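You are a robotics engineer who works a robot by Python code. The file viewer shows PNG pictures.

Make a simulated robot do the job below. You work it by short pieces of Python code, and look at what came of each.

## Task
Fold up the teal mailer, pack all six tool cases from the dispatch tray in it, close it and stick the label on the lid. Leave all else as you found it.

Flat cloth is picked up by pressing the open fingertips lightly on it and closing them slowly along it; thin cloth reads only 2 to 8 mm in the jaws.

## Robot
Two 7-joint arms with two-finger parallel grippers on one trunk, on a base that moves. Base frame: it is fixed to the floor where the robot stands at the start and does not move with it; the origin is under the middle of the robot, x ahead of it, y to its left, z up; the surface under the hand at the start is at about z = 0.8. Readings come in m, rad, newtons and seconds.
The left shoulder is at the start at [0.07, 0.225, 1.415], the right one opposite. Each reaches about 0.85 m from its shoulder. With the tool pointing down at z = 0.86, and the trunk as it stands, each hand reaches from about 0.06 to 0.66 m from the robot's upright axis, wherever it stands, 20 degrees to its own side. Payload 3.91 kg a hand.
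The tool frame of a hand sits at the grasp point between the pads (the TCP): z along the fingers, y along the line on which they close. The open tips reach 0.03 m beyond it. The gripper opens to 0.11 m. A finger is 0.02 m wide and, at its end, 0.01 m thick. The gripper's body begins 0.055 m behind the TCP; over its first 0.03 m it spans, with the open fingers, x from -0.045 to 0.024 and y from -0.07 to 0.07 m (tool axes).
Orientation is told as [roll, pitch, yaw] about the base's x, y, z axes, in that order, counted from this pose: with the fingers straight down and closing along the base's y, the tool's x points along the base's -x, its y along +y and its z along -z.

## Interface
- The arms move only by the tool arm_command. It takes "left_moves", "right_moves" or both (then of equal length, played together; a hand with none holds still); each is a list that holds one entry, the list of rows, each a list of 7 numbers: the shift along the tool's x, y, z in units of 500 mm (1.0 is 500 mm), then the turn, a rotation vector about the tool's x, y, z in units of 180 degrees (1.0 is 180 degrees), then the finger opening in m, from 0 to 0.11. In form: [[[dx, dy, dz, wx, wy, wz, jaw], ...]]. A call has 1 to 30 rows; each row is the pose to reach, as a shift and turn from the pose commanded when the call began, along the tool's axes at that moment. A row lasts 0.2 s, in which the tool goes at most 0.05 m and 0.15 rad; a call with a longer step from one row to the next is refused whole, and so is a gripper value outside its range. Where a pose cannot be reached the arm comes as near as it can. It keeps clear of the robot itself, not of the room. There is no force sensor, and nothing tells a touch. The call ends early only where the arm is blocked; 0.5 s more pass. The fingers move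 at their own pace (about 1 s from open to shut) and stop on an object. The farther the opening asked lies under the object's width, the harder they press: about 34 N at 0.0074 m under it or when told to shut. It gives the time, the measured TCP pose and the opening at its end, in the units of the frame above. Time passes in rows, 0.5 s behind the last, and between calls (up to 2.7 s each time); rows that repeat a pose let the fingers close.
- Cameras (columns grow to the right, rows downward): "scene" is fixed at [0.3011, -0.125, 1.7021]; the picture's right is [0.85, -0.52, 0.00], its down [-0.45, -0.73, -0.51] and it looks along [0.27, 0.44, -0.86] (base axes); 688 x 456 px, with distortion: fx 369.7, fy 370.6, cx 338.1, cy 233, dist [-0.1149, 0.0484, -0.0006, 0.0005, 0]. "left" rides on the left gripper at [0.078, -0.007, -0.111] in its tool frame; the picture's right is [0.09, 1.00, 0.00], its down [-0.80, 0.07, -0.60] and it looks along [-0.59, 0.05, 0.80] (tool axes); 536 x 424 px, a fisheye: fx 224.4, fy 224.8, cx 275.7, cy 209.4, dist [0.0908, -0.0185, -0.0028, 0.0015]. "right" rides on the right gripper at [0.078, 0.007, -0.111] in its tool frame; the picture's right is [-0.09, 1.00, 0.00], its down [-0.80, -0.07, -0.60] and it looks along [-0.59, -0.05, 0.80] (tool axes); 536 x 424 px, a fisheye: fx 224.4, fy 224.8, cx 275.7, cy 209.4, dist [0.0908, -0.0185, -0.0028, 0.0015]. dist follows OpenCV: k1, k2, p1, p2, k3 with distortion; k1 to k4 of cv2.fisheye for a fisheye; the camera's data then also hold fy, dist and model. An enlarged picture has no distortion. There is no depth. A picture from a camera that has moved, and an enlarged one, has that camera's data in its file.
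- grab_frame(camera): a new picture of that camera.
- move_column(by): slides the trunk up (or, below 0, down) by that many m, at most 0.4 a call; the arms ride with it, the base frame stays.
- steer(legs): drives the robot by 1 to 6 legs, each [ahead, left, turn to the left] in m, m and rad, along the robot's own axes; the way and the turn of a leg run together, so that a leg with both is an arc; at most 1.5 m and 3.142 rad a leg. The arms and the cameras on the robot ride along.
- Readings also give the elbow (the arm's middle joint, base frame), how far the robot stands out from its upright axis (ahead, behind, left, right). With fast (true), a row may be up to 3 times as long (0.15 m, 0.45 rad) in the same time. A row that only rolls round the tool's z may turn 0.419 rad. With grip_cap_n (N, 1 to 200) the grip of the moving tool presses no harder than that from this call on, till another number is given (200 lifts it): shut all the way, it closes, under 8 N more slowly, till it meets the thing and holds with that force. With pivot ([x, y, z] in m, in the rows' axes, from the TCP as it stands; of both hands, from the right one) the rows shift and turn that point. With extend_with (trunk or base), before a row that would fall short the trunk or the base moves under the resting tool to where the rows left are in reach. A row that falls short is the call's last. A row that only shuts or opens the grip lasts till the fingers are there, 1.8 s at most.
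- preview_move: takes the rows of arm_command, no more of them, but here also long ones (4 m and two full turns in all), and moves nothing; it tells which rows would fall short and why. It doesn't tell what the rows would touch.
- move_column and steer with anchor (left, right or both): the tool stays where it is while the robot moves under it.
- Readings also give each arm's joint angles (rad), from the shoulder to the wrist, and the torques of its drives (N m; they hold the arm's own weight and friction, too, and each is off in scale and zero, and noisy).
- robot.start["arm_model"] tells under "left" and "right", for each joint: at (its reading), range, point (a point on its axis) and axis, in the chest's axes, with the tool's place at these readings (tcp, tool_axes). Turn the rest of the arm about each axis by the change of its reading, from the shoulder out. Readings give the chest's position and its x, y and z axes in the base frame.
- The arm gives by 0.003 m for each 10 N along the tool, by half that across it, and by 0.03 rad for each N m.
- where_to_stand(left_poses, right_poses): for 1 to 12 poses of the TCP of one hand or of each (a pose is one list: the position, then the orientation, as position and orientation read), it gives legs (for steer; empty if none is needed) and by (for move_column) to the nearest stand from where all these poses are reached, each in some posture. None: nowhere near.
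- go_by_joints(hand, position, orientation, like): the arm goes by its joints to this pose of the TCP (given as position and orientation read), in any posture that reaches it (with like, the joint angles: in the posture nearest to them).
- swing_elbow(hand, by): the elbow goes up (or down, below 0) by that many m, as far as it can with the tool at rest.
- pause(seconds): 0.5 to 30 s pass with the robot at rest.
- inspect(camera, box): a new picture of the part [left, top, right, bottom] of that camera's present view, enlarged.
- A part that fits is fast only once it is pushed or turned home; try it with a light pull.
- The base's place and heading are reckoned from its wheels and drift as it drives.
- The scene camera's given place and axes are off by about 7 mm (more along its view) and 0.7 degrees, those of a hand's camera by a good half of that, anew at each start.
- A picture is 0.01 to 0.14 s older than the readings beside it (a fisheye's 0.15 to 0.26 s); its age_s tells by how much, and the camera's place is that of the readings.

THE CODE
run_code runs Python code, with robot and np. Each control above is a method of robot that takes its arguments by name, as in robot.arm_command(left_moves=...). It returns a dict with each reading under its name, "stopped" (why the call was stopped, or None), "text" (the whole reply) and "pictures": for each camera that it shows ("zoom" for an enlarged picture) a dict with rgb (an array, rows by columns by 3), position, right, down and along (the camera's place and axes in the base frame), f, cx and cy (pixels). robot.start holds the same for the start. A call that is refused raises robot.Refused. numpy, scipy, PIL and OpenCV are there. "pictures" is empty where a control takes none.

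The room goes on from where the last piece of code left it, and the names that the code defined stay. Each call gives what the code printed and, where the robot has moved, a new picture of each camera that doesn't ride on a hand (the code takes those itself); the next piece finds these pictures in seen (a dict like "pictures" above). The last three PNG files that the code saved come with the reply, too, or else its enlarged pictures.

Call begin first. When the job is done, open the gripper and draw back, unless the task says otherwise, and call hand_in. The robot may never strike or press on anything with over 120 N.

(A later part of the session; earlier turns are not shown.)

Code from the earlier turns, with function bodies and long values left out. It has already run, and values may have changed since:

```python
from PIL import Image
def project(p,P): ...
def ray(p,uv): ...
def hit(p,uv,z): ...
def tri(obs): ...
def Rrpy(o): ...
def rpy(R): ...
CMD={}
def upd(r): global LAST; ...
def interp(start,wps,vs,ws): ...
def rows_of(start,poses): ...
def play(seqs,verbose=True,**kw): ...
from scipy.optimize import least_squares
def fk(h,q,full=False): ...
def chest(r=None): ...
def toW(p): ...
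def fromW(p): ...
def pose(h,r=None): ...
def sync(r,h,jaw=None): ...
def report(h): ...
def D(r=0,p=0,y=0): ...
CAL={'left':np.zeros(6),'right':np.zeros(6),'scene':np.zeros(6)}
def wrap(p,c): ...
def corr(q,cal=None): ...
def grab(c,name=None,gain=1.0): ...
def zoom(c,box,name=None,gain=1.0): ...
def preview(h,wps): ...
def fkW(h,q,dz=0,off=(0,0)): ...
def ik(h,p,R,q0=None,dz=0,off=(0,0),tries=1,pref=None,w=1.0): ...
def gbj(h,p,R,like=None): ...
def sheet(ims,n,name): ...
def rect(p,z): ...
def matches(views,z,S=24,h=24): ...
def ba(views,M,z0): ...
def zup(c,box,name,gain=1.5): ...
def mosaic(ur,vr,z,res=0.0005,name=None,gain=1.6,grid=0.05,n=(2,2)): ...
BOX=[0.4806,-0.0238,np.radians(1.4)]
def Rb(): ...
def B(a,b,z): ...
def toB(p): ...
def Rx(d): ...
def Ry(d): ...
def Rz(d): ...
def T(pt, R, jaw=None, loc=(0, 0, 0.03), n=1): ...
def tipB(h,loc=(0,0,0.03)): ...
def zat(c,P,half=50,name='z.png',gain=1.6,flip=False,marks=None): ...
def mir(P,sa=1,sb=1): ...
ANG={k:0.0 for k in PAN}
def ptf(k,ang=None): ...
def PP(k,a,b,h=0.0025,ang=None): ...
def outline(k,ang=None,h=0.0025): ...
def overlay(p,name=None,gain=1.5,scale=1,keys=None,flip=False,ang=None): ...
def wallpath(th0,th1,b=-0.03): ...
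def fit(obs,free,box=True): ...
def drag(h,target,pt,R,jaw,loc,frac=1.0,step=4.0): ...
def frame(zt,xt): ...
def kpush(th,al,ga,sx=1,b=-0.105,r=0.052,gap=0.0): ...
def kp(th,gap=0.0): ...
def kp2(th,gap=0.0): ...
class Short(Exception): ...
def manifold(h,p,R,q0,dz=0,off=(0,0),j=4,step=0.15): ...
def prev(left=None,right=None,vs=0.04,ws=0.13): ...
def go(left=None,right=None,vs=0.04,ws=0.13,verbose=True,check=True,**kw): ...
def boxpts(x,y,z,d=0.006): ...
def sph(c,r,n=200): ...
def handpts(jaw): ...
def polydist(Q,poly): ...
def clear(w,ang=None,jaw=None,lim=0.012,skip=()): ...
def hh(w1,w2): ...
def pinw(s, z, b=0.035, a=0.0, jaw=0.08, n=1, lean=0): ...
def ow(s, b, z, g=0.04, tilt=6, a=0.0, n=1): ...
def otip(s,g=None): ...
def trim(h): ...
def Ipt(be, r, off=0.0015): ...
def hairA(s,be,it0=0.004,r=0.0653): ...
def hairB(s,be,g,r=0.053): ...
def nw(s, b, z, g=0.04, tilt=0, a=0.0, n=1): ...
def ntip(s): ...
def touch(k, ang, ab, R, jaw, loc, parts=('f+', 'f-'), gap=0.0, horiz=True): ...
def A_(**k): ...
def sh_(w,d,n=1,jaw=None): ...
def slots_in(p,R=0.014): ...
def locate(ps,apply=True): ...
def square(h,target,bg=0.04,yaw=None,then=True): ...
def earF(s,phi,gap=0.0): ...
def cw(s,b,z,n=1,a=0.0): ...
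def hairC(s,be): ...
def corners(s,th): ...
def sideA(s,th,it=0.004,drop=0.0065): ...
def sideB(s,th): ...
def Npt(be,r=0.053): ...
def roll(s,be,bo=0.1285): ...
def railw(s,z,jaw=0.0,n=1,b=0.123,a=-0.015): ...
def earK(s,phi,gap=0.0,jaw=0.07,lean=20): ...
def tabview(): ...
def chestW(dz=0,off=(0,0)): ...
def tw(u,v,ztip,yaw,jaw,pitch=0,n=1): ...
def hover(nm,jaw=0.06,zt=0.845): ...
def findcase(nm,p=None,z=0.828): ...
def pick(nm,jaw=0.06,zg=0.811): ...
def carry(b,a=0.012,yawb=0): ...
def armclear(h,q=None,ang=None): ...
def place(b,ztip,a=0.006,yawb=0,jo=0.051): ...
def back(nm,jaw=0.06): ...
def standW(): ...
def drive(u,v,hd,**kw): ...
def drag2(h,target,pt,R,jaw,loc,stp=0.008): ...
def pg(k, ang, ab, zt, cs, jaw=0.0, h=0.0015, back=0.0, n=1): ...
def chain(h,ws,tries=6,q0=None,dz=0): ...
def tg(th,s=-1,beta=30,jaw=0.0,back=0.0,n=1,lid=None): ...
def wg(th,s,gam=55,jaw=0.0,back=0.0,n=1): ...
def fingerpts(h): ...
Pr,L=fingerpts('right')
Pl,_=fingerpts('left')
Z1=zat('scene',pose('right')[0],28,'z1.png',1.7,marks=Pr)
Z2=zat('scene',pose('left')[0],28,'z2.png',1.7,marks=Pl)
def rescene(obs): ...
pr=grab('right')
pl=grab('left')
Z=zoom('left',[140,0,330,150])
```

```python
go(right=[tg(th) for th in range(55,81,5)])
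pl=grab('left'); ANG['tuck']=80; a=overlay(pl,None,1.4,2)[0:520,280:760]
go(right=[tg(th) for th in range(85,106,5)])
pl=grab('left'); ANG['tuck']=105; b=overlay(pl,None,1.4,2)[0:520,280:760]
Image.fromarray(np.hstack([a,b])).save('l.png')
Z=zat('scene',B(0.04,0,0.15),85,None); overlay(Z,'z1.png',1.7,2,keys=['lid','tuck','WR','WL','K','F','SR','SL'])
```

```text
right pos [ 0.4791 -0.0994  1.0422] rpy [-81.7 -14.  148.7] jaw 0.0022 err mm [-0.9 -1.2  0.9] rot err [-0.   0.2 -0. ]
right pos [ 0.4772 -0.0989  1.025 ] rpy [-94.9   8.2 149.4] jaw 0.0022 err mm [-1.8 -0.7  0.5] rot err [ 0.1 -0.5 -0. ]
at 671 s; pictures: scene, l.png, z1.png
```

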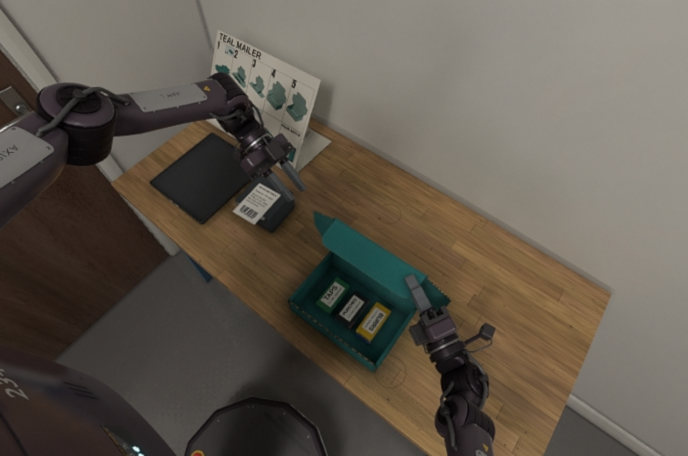

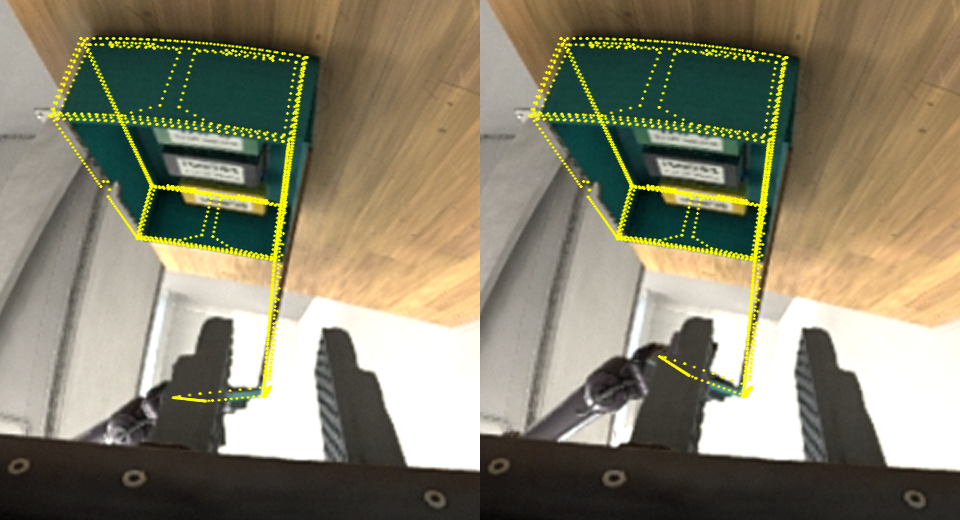

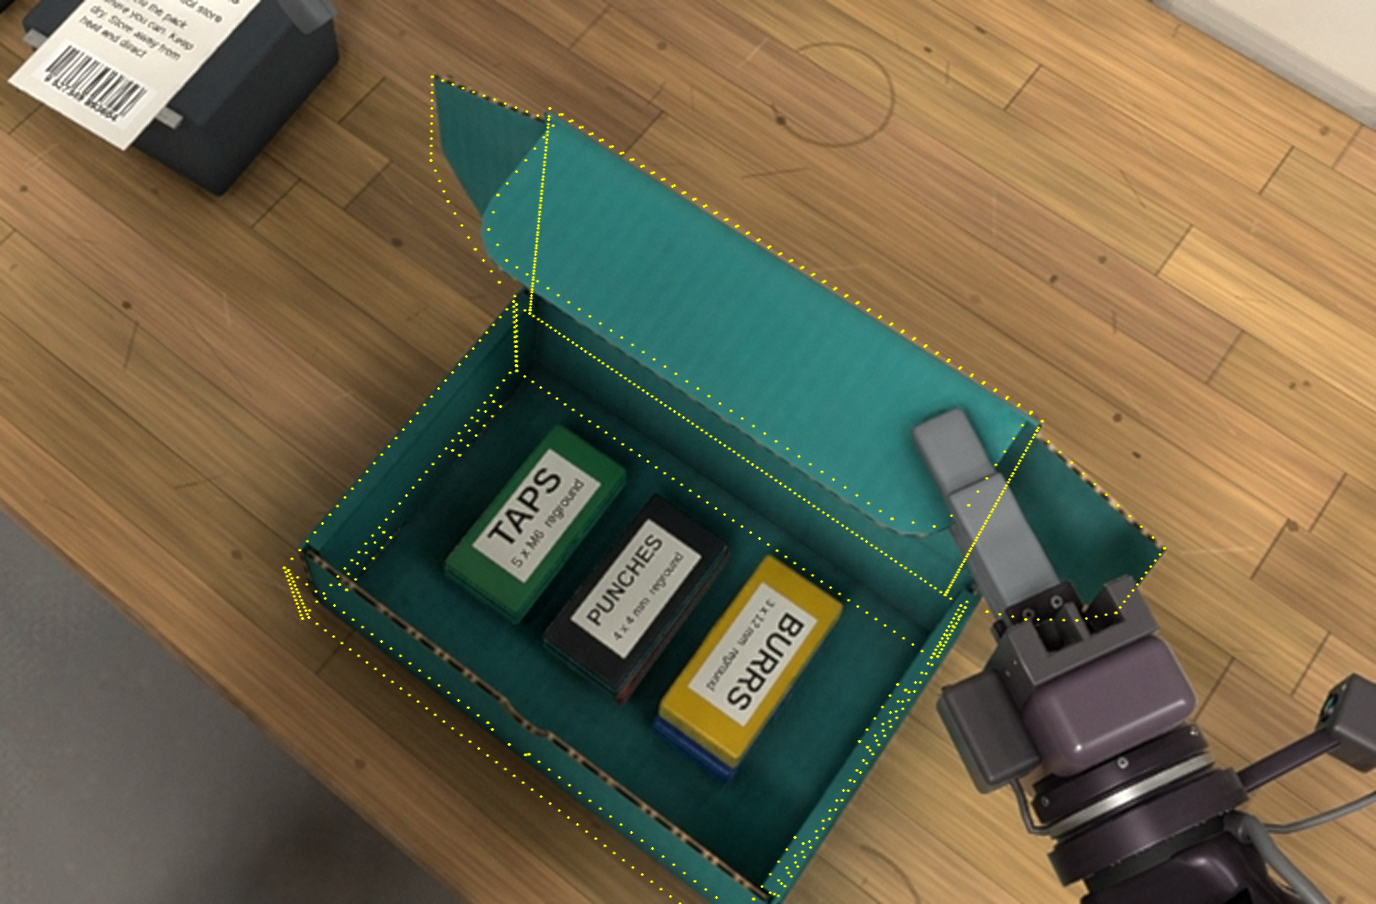

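```python
go(right=[tg(th) for th in range(100,67,-8)])
go(right=[(None,None,0.03,4),tg(68,jaw=0.03,back=0.08)],vs=0.025)
ANG['tuck']=63; BOX[0]+=0.009; ANG['lid']=-2
go(left=[wg(0,1,jaw=0.07,back=0.10)])
pl=grab('left'); overlay(pl,'l.png',1.4,2)
Z=zat('scene',B(0.04,0,0.15),85,None); overlay(Z,'z1.png',1.7,2,keys=['lid','tuck','WR','WL','K','F','SR','SL'])
```

```text
right pos [ 0.4827 -0.0985  1.049 ] rpy [-75.2 -23.7 146.6] jaw 0.0022 err mm [-0.3 -0.3  0.1] rot err [-0.1 -0.3 -0. ]
right pos [ 0.4477 -0.167   1.066 ] rpy [-74.7 -23.9 146.4] jaw 0.0299 err mm [ 0.3  0.4 -1.7] rot err [-0.4  0.2  0. ]
left pos [0.5221 0.2558 1.0363] rpy [ -6.2 -54.7 -85. ] jaw 0.0695 err mm [ 1.1  1.4 -0.2] rot err [0.1 0.1 0.1]
at 678 s; pictures: scene, l.png, z1.png
```

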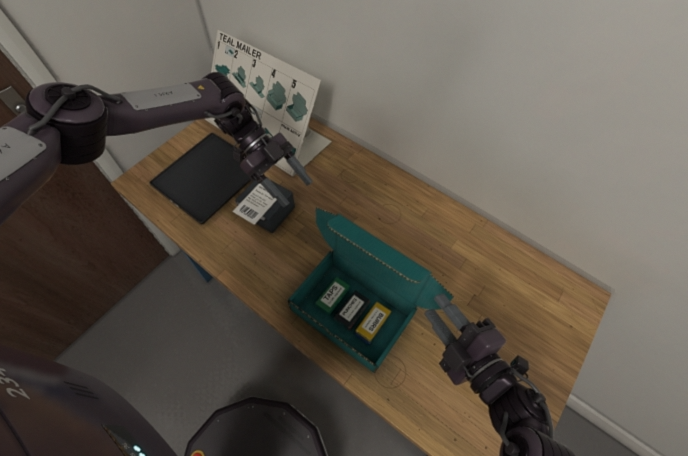

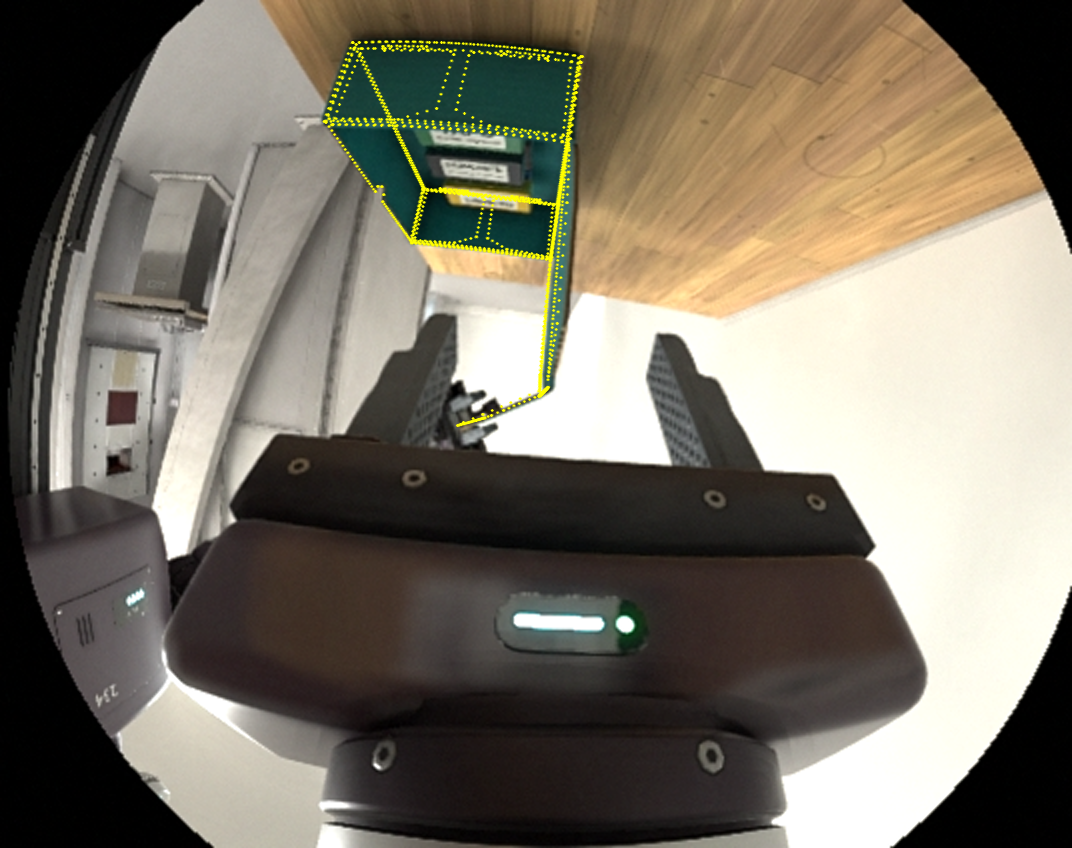

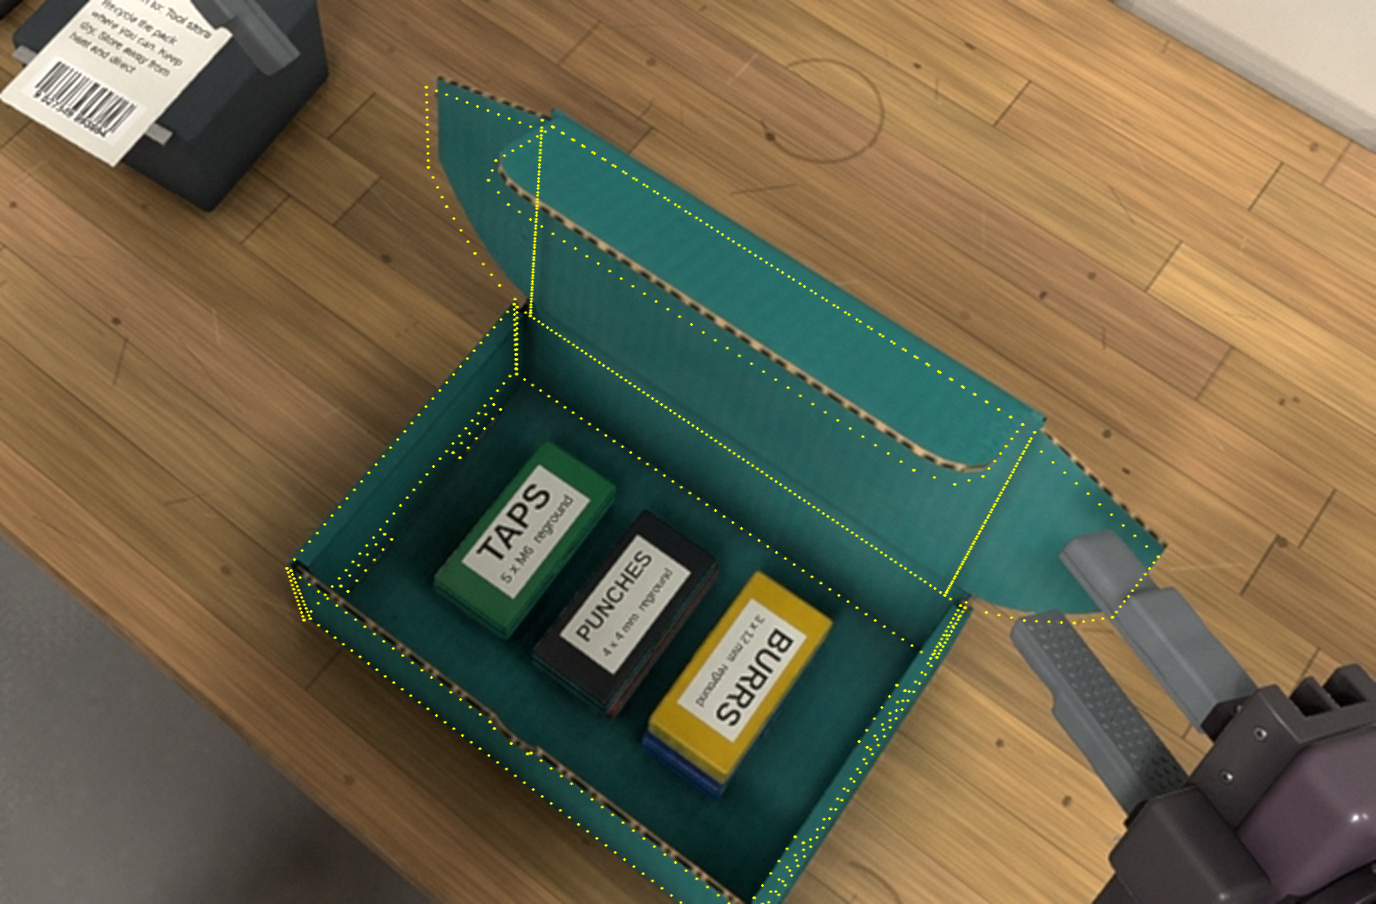

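```python
ANG['lid']=-3.5; BOX[0]+=0.001
wr=[sh_(tg(68,jaw=0.03,back=0.08),(0,-0.06,0)),wg(0,-1,jaw=0.03,back=0.08)]
print([clear(w,None,0.03,lim=0.02) for w in interp(CMD['right'],wr,0.04,0.13)])
go(right=wr,left=[wg(0,1,jaw=0.03,back=0.08)])
trim('left'); trim('right')
go(right=[wg(0,-1,jaw=0.03)],left=[wg(0,1,jaw=0.03)],vs=0.025)
pl=grab('left'); a=overlay(pl,None,1.4,2,keys=['lid','tuck','WL','K'])[0:520,280:800]
pr=grab('right'); b=overlay(pr,None,1.4,2,keys=['lid','tuck','WR','K'])[0:520,280:800]
Image.fromarray(np.hstack([a,b])).save('l.png')
Z=zat('scene',B(0.04,0,0.15),85,None); overlay(Z,'z1.png',1.7,2,keys=['lid','tuck','WR','WL','K','F','SR','SL'])
print(prev(right=[wg(th,-1) for th in range(5,101,5)],left=[wg(th,1) for th in range(5,101,5)]))
```

```text
['', '', '', '', '', '', '', '', '', '', '', '']
left pos [0.5254 0.2405 1.0249] rpy [ -8.9 -54.6 -83.3] jaw 0.0296 err mm [0.1 2.6 0.1] rot err [ 0.1  0.1 -0.3]
right pos [ 0.5237 -0.2178  1.023 ] rpy [  8.7 -54.5  82.6] jaw 0.0299 err mm [ 0.  -1.1 -1.8] rot err [-0.1  0.  -0.1]
left pos [0.5219 0.172  0.9781] rpy [ -8.7 -54.9 -83. ] jaw 0.0296 err mm [ 0.8 -0.5 -0.9] rot err [-0.3 -0.   0.1]
right pos [ 0.5213 -0.1496  0.9801] rpy [  8.8 -54.6  82.7] jaw 0.0299 err mm [1.4 1.5 1.1] rot err [-0.1  0.1  0.1]
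(True, 'every row is in reach', 20)
at 684 s; pictures: scene, l.png, z1.png
```

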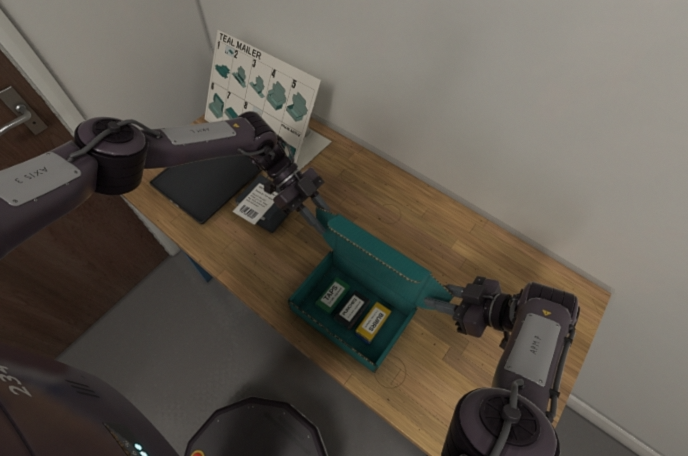

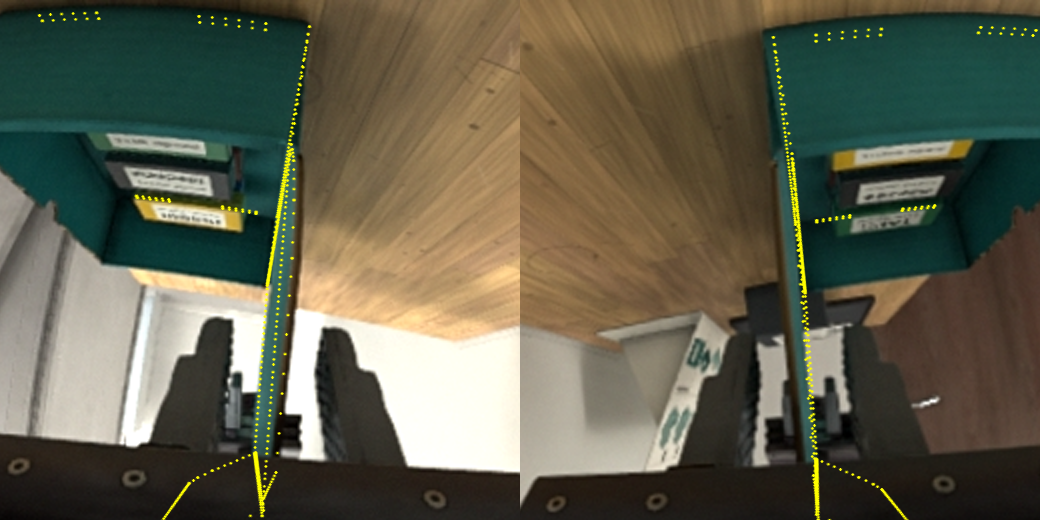

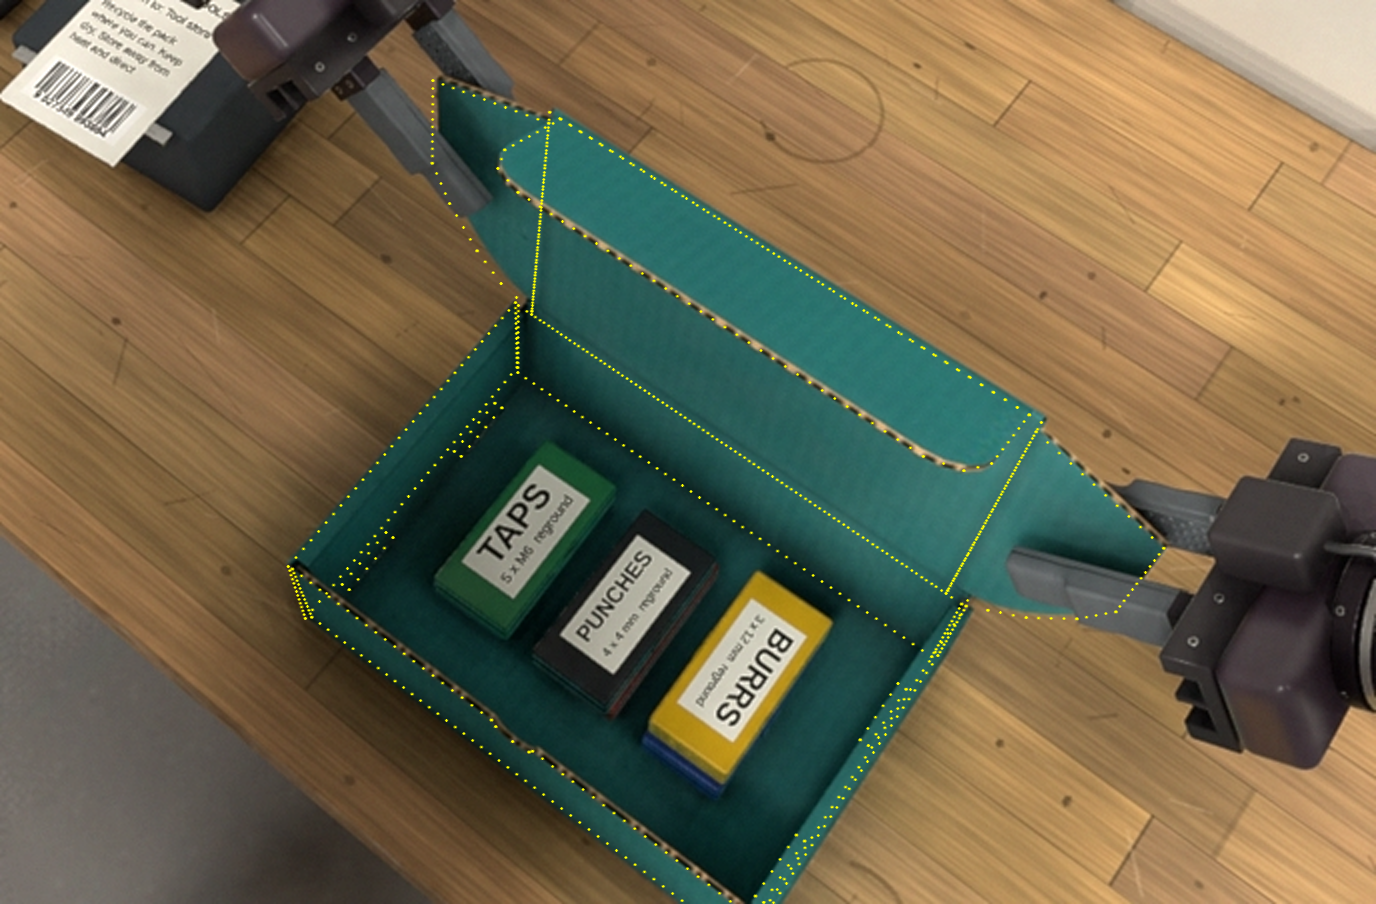

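```python
BOX[0]+=0.001
go(right=[wg(0,-1,jaw=0.012,n=3),(None,None,0.0,5)],left=[wg(0,1,jaw=0.012,n=3),(None,None,0.0,5)],grip_cap_n=20)
go(right=[wg(th,-1) for th in range(5,51,5)],left=[wg(th,1) for th in range(5,51,5)])
ANG['WL']=ANG['WR']=50
Z=zat('scene',B(0.04,0,0.15),85,None); overlay(Z,'z1.png',1.7,2,keys=['lid','tuck','WR','WL','K','F','SR','SL'])
```

```text
left pos [0.524  0.1706 0.9789] rpy [ -8.  -54.8 -83.5] jaw 0.0025 err mm [ 2.  -1.9 -0.1] rot err [-0.1 -0.4  0.2]
right pos [ 0.5212 -0.1499  0.9787] rpy [  8.4 -54.9  82.8] jaw 0.0027 err mm [ 0.3  1.2 -0.3] rot err [ 0.2 -0.2 -0.1]
left pos [0.4857 0.1546 0.9836] rpy [ -5.1 -51.1 -35.6] jaw 0.0026 err mm [-0.8 -1.1  1.5] rot err [ 0.  -0.   0.5]
right pos [ 0.4824 -0.1332  0.9828] rpy [  4.9 -50.6  35.6] jaw 0.0027 err mm [-3.   1.   0.7] rot err [-0.4  0.3 -0.3]
at 690 s; pictures: scene, z1.png
```

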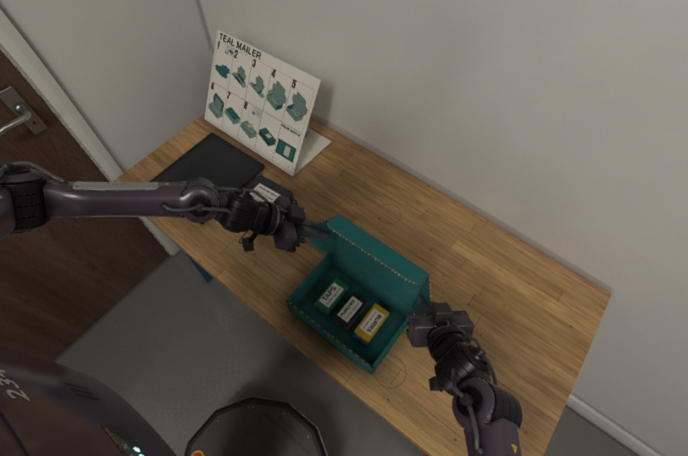

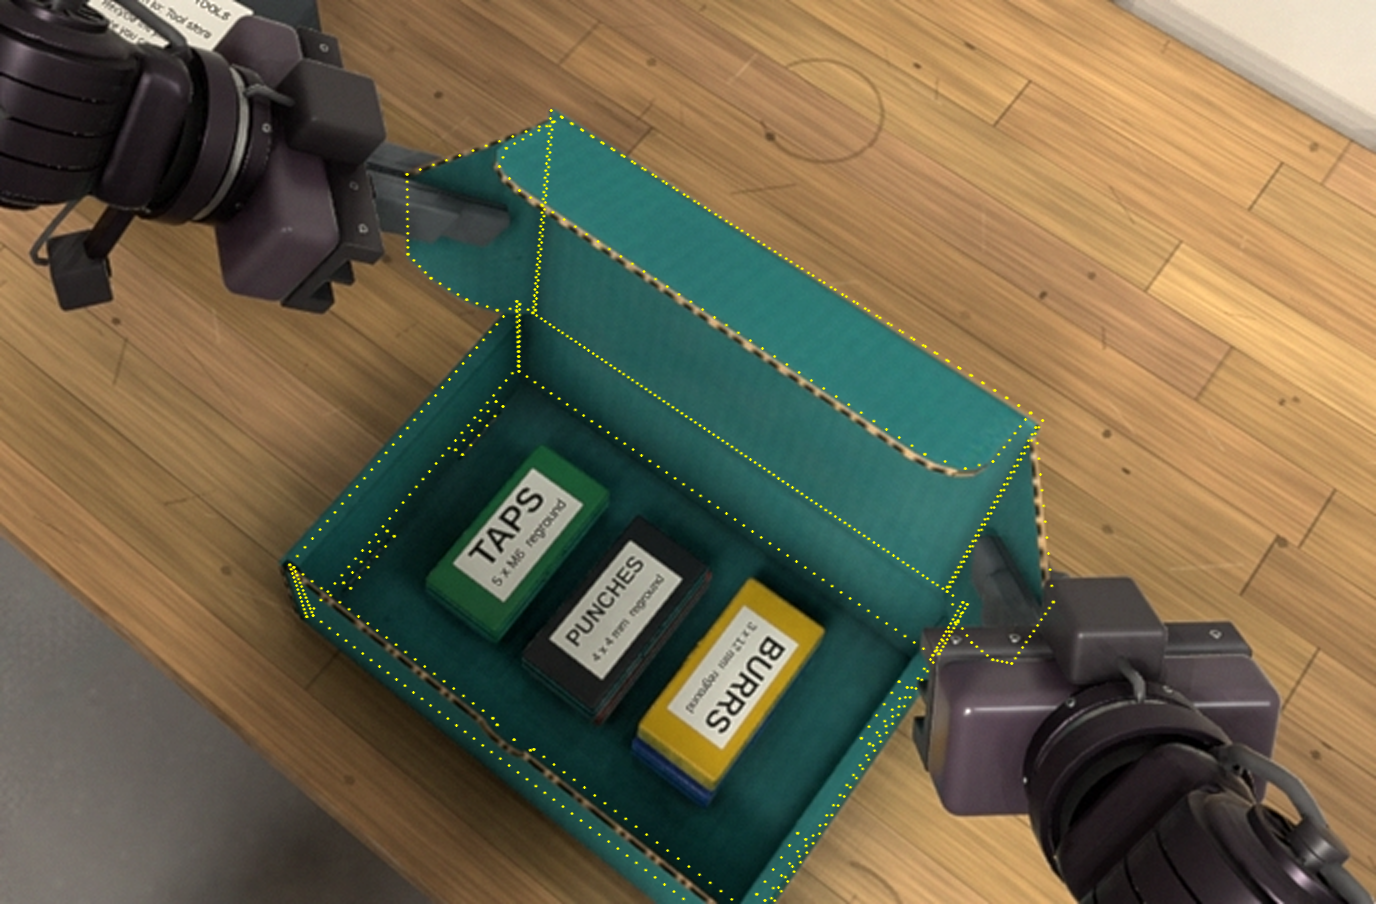

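```python
TH=list(range(55,96,5))+[98]
print([clear(wg(98,s),A_(WL=98,WR=98),0.003,skip=(('f','WL'),('f','WR'))) for s in(1,-1)],hh(wg(98,1),wg(98,-1)))
go(right=[wg(th,-1) for th in TH],left=[wg(th,1) for th in TH])
ANG['WL']=ANG['WR']=98
Z=zat('scene',B(0.04,0,0.15),85,None); overlay(Z,'z1.png',1.7,2,keys=['lid','tuck','WR','WL','K','F','SR','SL'])
Zl=zoom('left',[215,10,345,200]); Zr=zoom('right',[215,10,345,200])
Image.fromarray(np.hstack([overlay(Zl,None,1.8,1.4,keys=['WL']),overlay(Zr,None,1.8,1.4,keys=['WR'])])).save('l.png')
```

```text
['motor/tuck:12', 'motor/tuck:12'] 51
left pos [0.4758 0.1189 0.9839] rpy [  0.7 -50.    7.5] jaw 0.0024 err mm [-0.4 -0.4  0.9] rot err [-0.3 -0.   0.3]
right pos [ 0.4723 -0.0975  0.9848] rpy [ -1.  -49.8  -7.5] jaw 0.0027 err mm [-3.1  0.1  1.8] rot err [ 0.1  0.2 -0.1]
at 693 s; pictures: scene, z1.png, l.png
```

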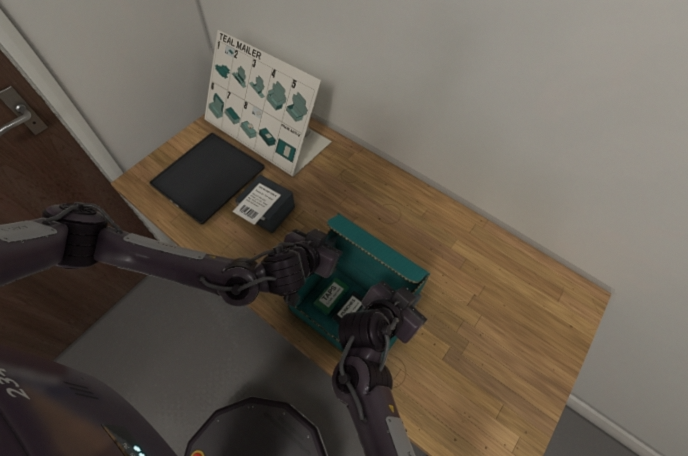

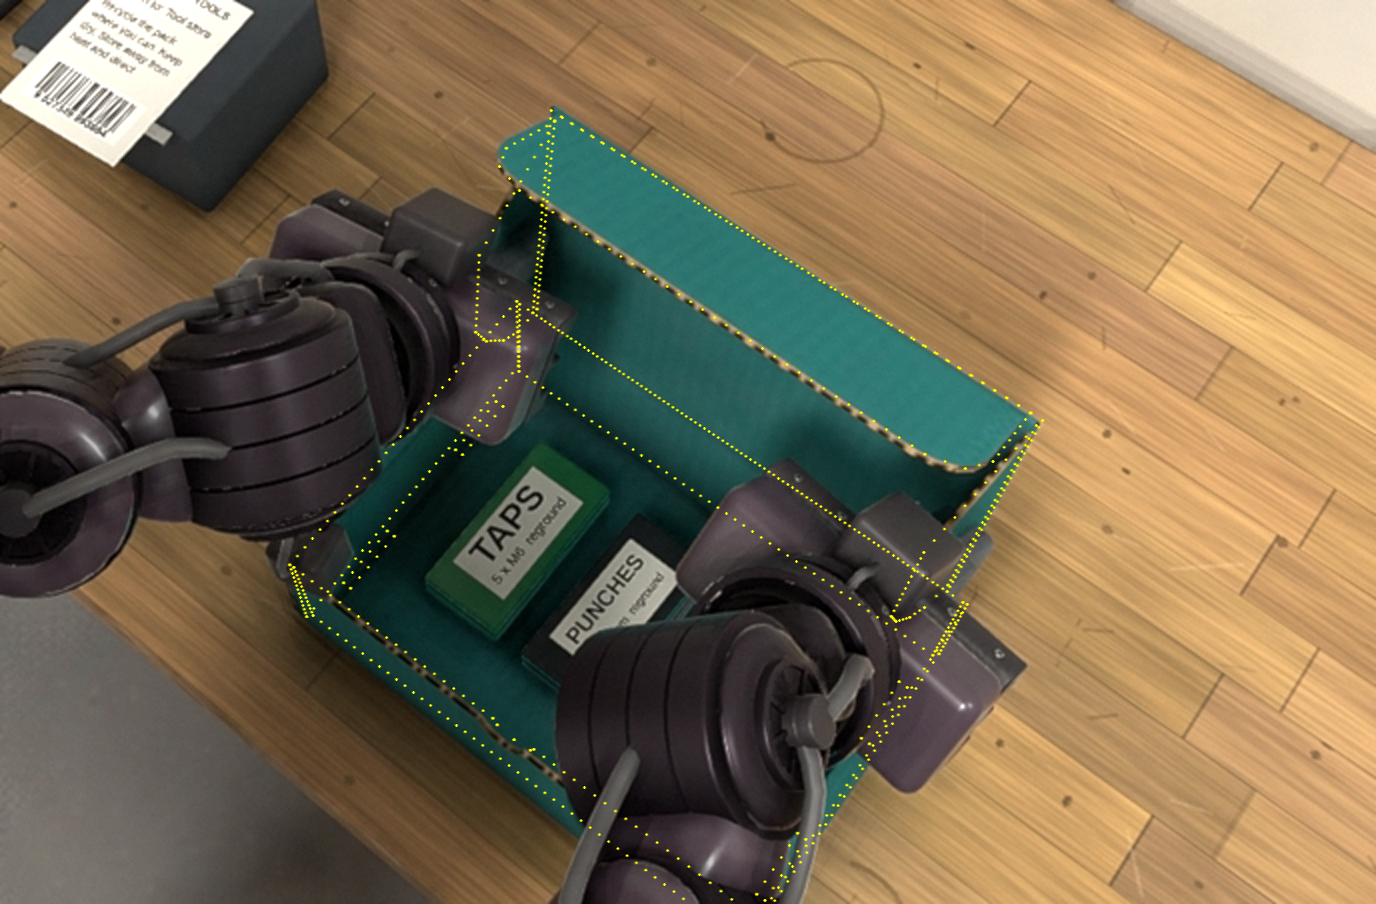

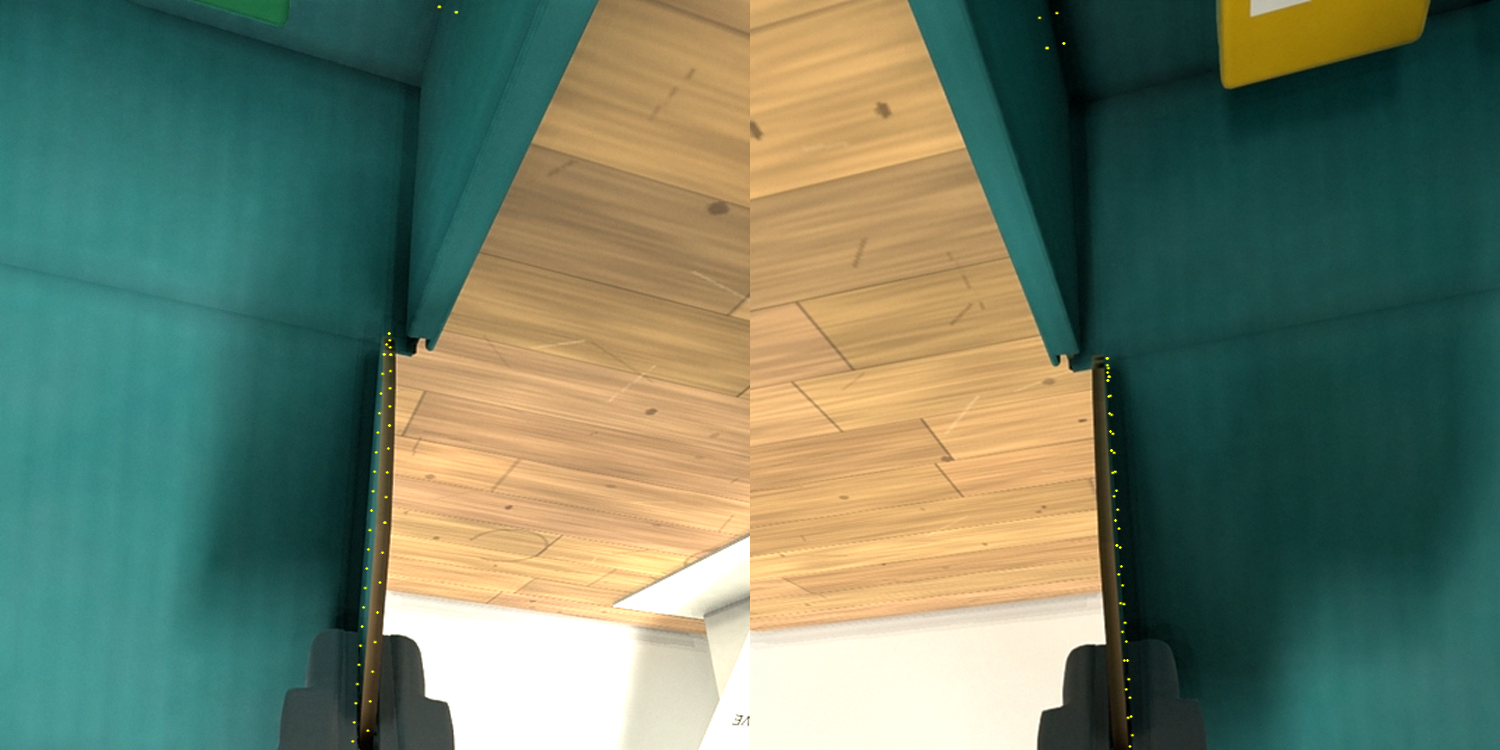

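```python
TH=[90,82,74,66]
go(right=[wg(th,-1) for th in TH],left=[wg(th,1) for th in TH])
go(right=[(None,None,0.025,4),wg(66,-1,jaw=0.025,back=0.075)],left=[(None,None,0.025,4),wg(66,1,jaw=0.025,back=0.075)],vs=0.025)
ANG['WL']=ANG['WR']=61; BOX[0]-=0.002
Z=zat('scene',B(0.04,0,0.15),85,None); overlay(Z,'z1.png',1.7,2,keys=['lid','tuck','WR','WL','K','F','SR','SL'])
pl=grab('left'); a=overlay(pl,None,1.4,2,keys=['lid','tuck','WL','K','SL'])[0:520,200:880]
pr=grab('right'); b=overlay(pr,None,1.4,2,keys=['lid','tuck','WR','K','SR'])[0:520,200:880]
Image.fromarray(np.hstack([a,b])).save('l.png')
def wp_(s,th,lid,off=0.0,n=1):
    k='WL' if s>0 else 'WR'; az=np.radians(62); el=np.radians(40)
    zt=np.array([np.cos(az)*np.cos(el),-s*np.sin(az)*np.cos(el),-np.sin(el)]); R=frame(zt,(0,0,-1))
    sy=-np.sign(R[1,1]*s); loc=np.array([-0.0088,sy*0.0088,0.0288])
    return T(PP(k,0.268,s*(0.1152+0.042),-off,A_(**{k:th,'lid':lid})),R,0.0,loc,n)
for th,lid in((61,-3.5),(80,-3.5),(95,-3.5),(95,20),(95,40),(95,58)):
    a=A_(WL=th,WR=th,lid=lid); print(th,lid,clear(wp_(1,th,lid),a,0.0,lim=0.02),'|',clear(wp_(-1,th,lid),a,0.0,lim=0.02))
```

```text
left pos [0.4792 0.1438 0.9831] rpy [ -2.9 -50.5 -21.2] jaw 0.0024 err mm [-0.5 -0.9  0.4] rot err [ 0.1 -0.2  0.7]
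right pos [ 0.4775 -0.1214  0.9836] rpy [  2.8 -50.1  21.3] jaw 0.0027 err mm [-1.2  1.6  0.9] rot err [-0.4  0.1 -0.3]
left pos [0.4278 0.1678 1.0307] rpy [ -2.8 -50.4 -21.7] jaw 0.0243 err mm [ 0.2 -2.1  0.2] rot err [ 0.3 -0.1  0.3]
right pos [ 0.4266 -0.1455  1.0306] rpy [  3.  -50.6  21.2] jaw 0.0246 err mm [0.1 2.4 0.1] rot err [ 0.  -0.3 -0.2]
61 -3.5 f+/WL:6 f-/WL:0 | f+/WR:0 f-/WR:6
80 -3.5 f+/WL:4 f-/WL:0 | f+/WR:0 f-/WR:4
95 -3.5 f+/WL:2 f-/WL:0 | f+/WR:0 f-/WR:2
95 20 f+/WL:2 f-/WL:0 | f+/WR:0 f-/WR:2
95 40 f+/WL:2 f-/WL:0 | f+/WR:0 f-/WR:2
95 58 f+/eFL:18 f+/SL:13 f+/PL:12 f+/IL:14 f+/WL:2 f-/eFL:17 f-/SL:13 f-/PL:12 f-/IL:13 f-/WL:0 | f+/eFR:17 f+/SR:13 f+/PR:12 f+/IR:13 f+/WR:0 f-/eFR:18 f-/SR:13 f-/PR:12 f-/IR:14 f-/WR:2
at 698 s; pictures: scene, z1.png, l.png
```

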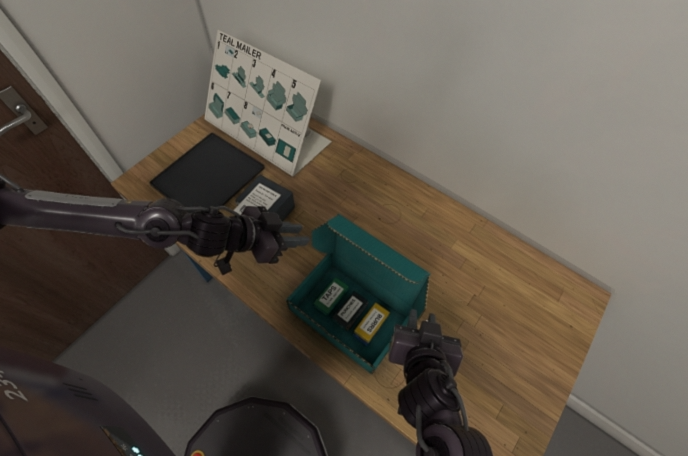

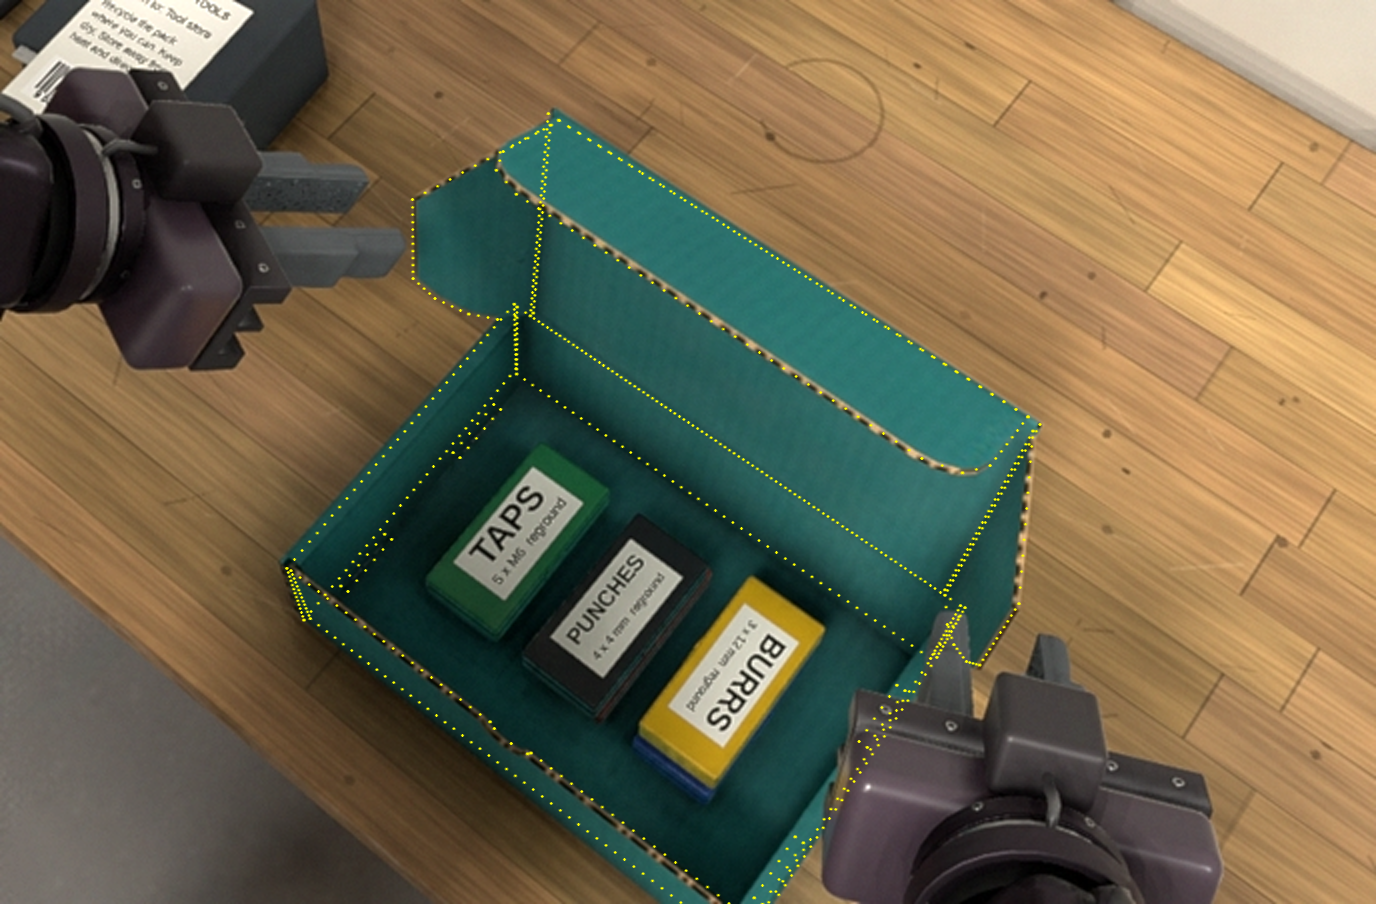

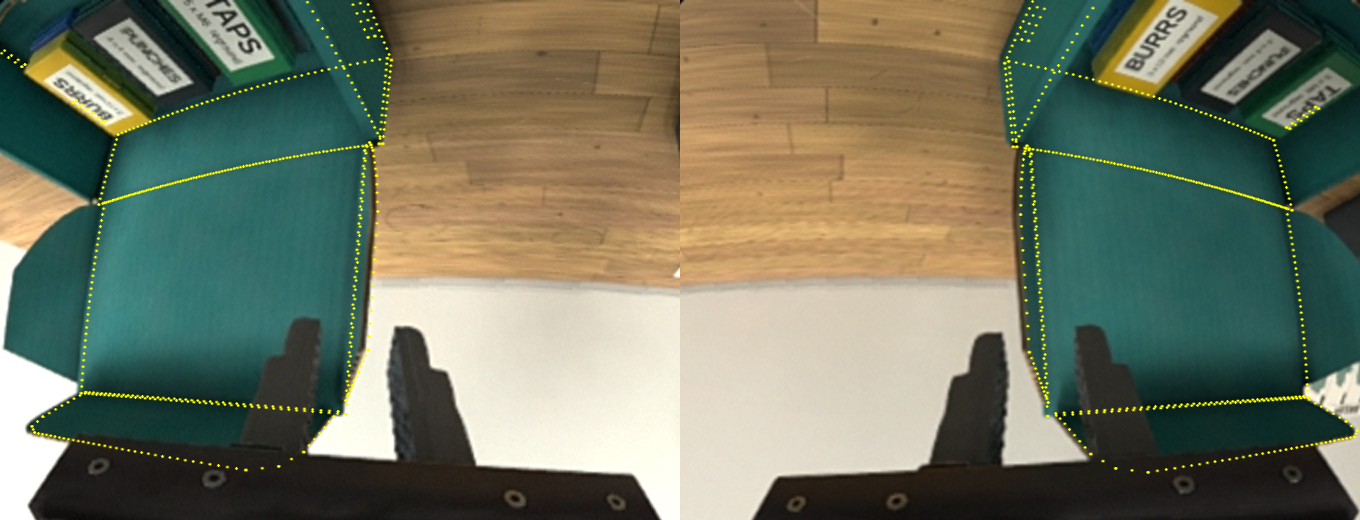

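```python
L0=ANG['lid']
W={h:[sh_(wg(66,s,jaw=0.0,back=0.075),(0,s*0.04,0)),wp_(s,61,L0,0.04),wp_(s,61,L0,0.008)] for h,s in(('left',1),('right',-1))}
for h in W: print([clear(w,None,0.02,lim=0.012) for w in interp(CMD[h],W[h],0.02,0.1)])
path=lambda s:[wp_(s,th,L0) for th in (61,68,75,82,89,95)]+[wp_(s,95,l) for l in range(2,59,4)]
print(prev(left=W['left']+path(1),right=W['right']+path(-1)))
go(**W,vs=0.03); trim('left'); trim('right')
go(left=[wp_(1,th,L0) for th in (61,66,71,76,81,86,91,95)],right=[wp_(-1,th,L0) for th in (61,66,71,76,81,86,91,95)])
ANG['WL']=ANG['WR']=95
Z=zat('scene',B(0.04,0,0.15),85,None); overlay(Z,'z1.png',1.7,2,keys=['lid','tuck','WR','WL','K','F','SR','SL'])
pl=grab('left'); a=overlay(pl,None,1.4,2,keys=['lid','tuck','WL','K','SL'])[0:520,200:880]
pr=grab('right'); b=overlay(pr,None,1.4,2,keys=['lid','tuck','WR','K','SR'])[0:520,200:880]
Image.fromarray(np.hstack([a,b])).save('l.png')
```

```text
['', '', '', '', '', '', '', '', '', '', '', 'f-/WL:0']
['', '', '', '', '', '', '', '', '', '', '', 'f+/WR:0']
(True, 'every row is in reach', 30)
left pos [0.4837 0.1803 1.0031] rpy [  0.2 -50.4 -62. ] jaw 0.0 err mm [ 0.1 -2.7  1.7] rot err [-0.3 -0.3  0.3]
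right pos [ 0.4826 -0.1607  1.0036] rpy [  0.1 -50.1  61.5] jaw 0.0 err mm [0.2 0.8 2.2] rot err [ 0.1 -0.  -0.2]
left pos [0.4733 0.1547 1.0022] rpy [ -0.1 -49.6 -61.8] jaw 0.0 err mm [-0.5  2.5 -0. ] rot err [0.3 0.2 0.3]
right pos [ 0.4725 -0.1313  1.0011] rpy [  0.2 -49.8  61.9] jaw 0.0 err mm [-0.4 -0.7 -1.1] rot err [-0.1  0.2  0.2]
at 702 s; pictures: scene, z1.png, l.png
```

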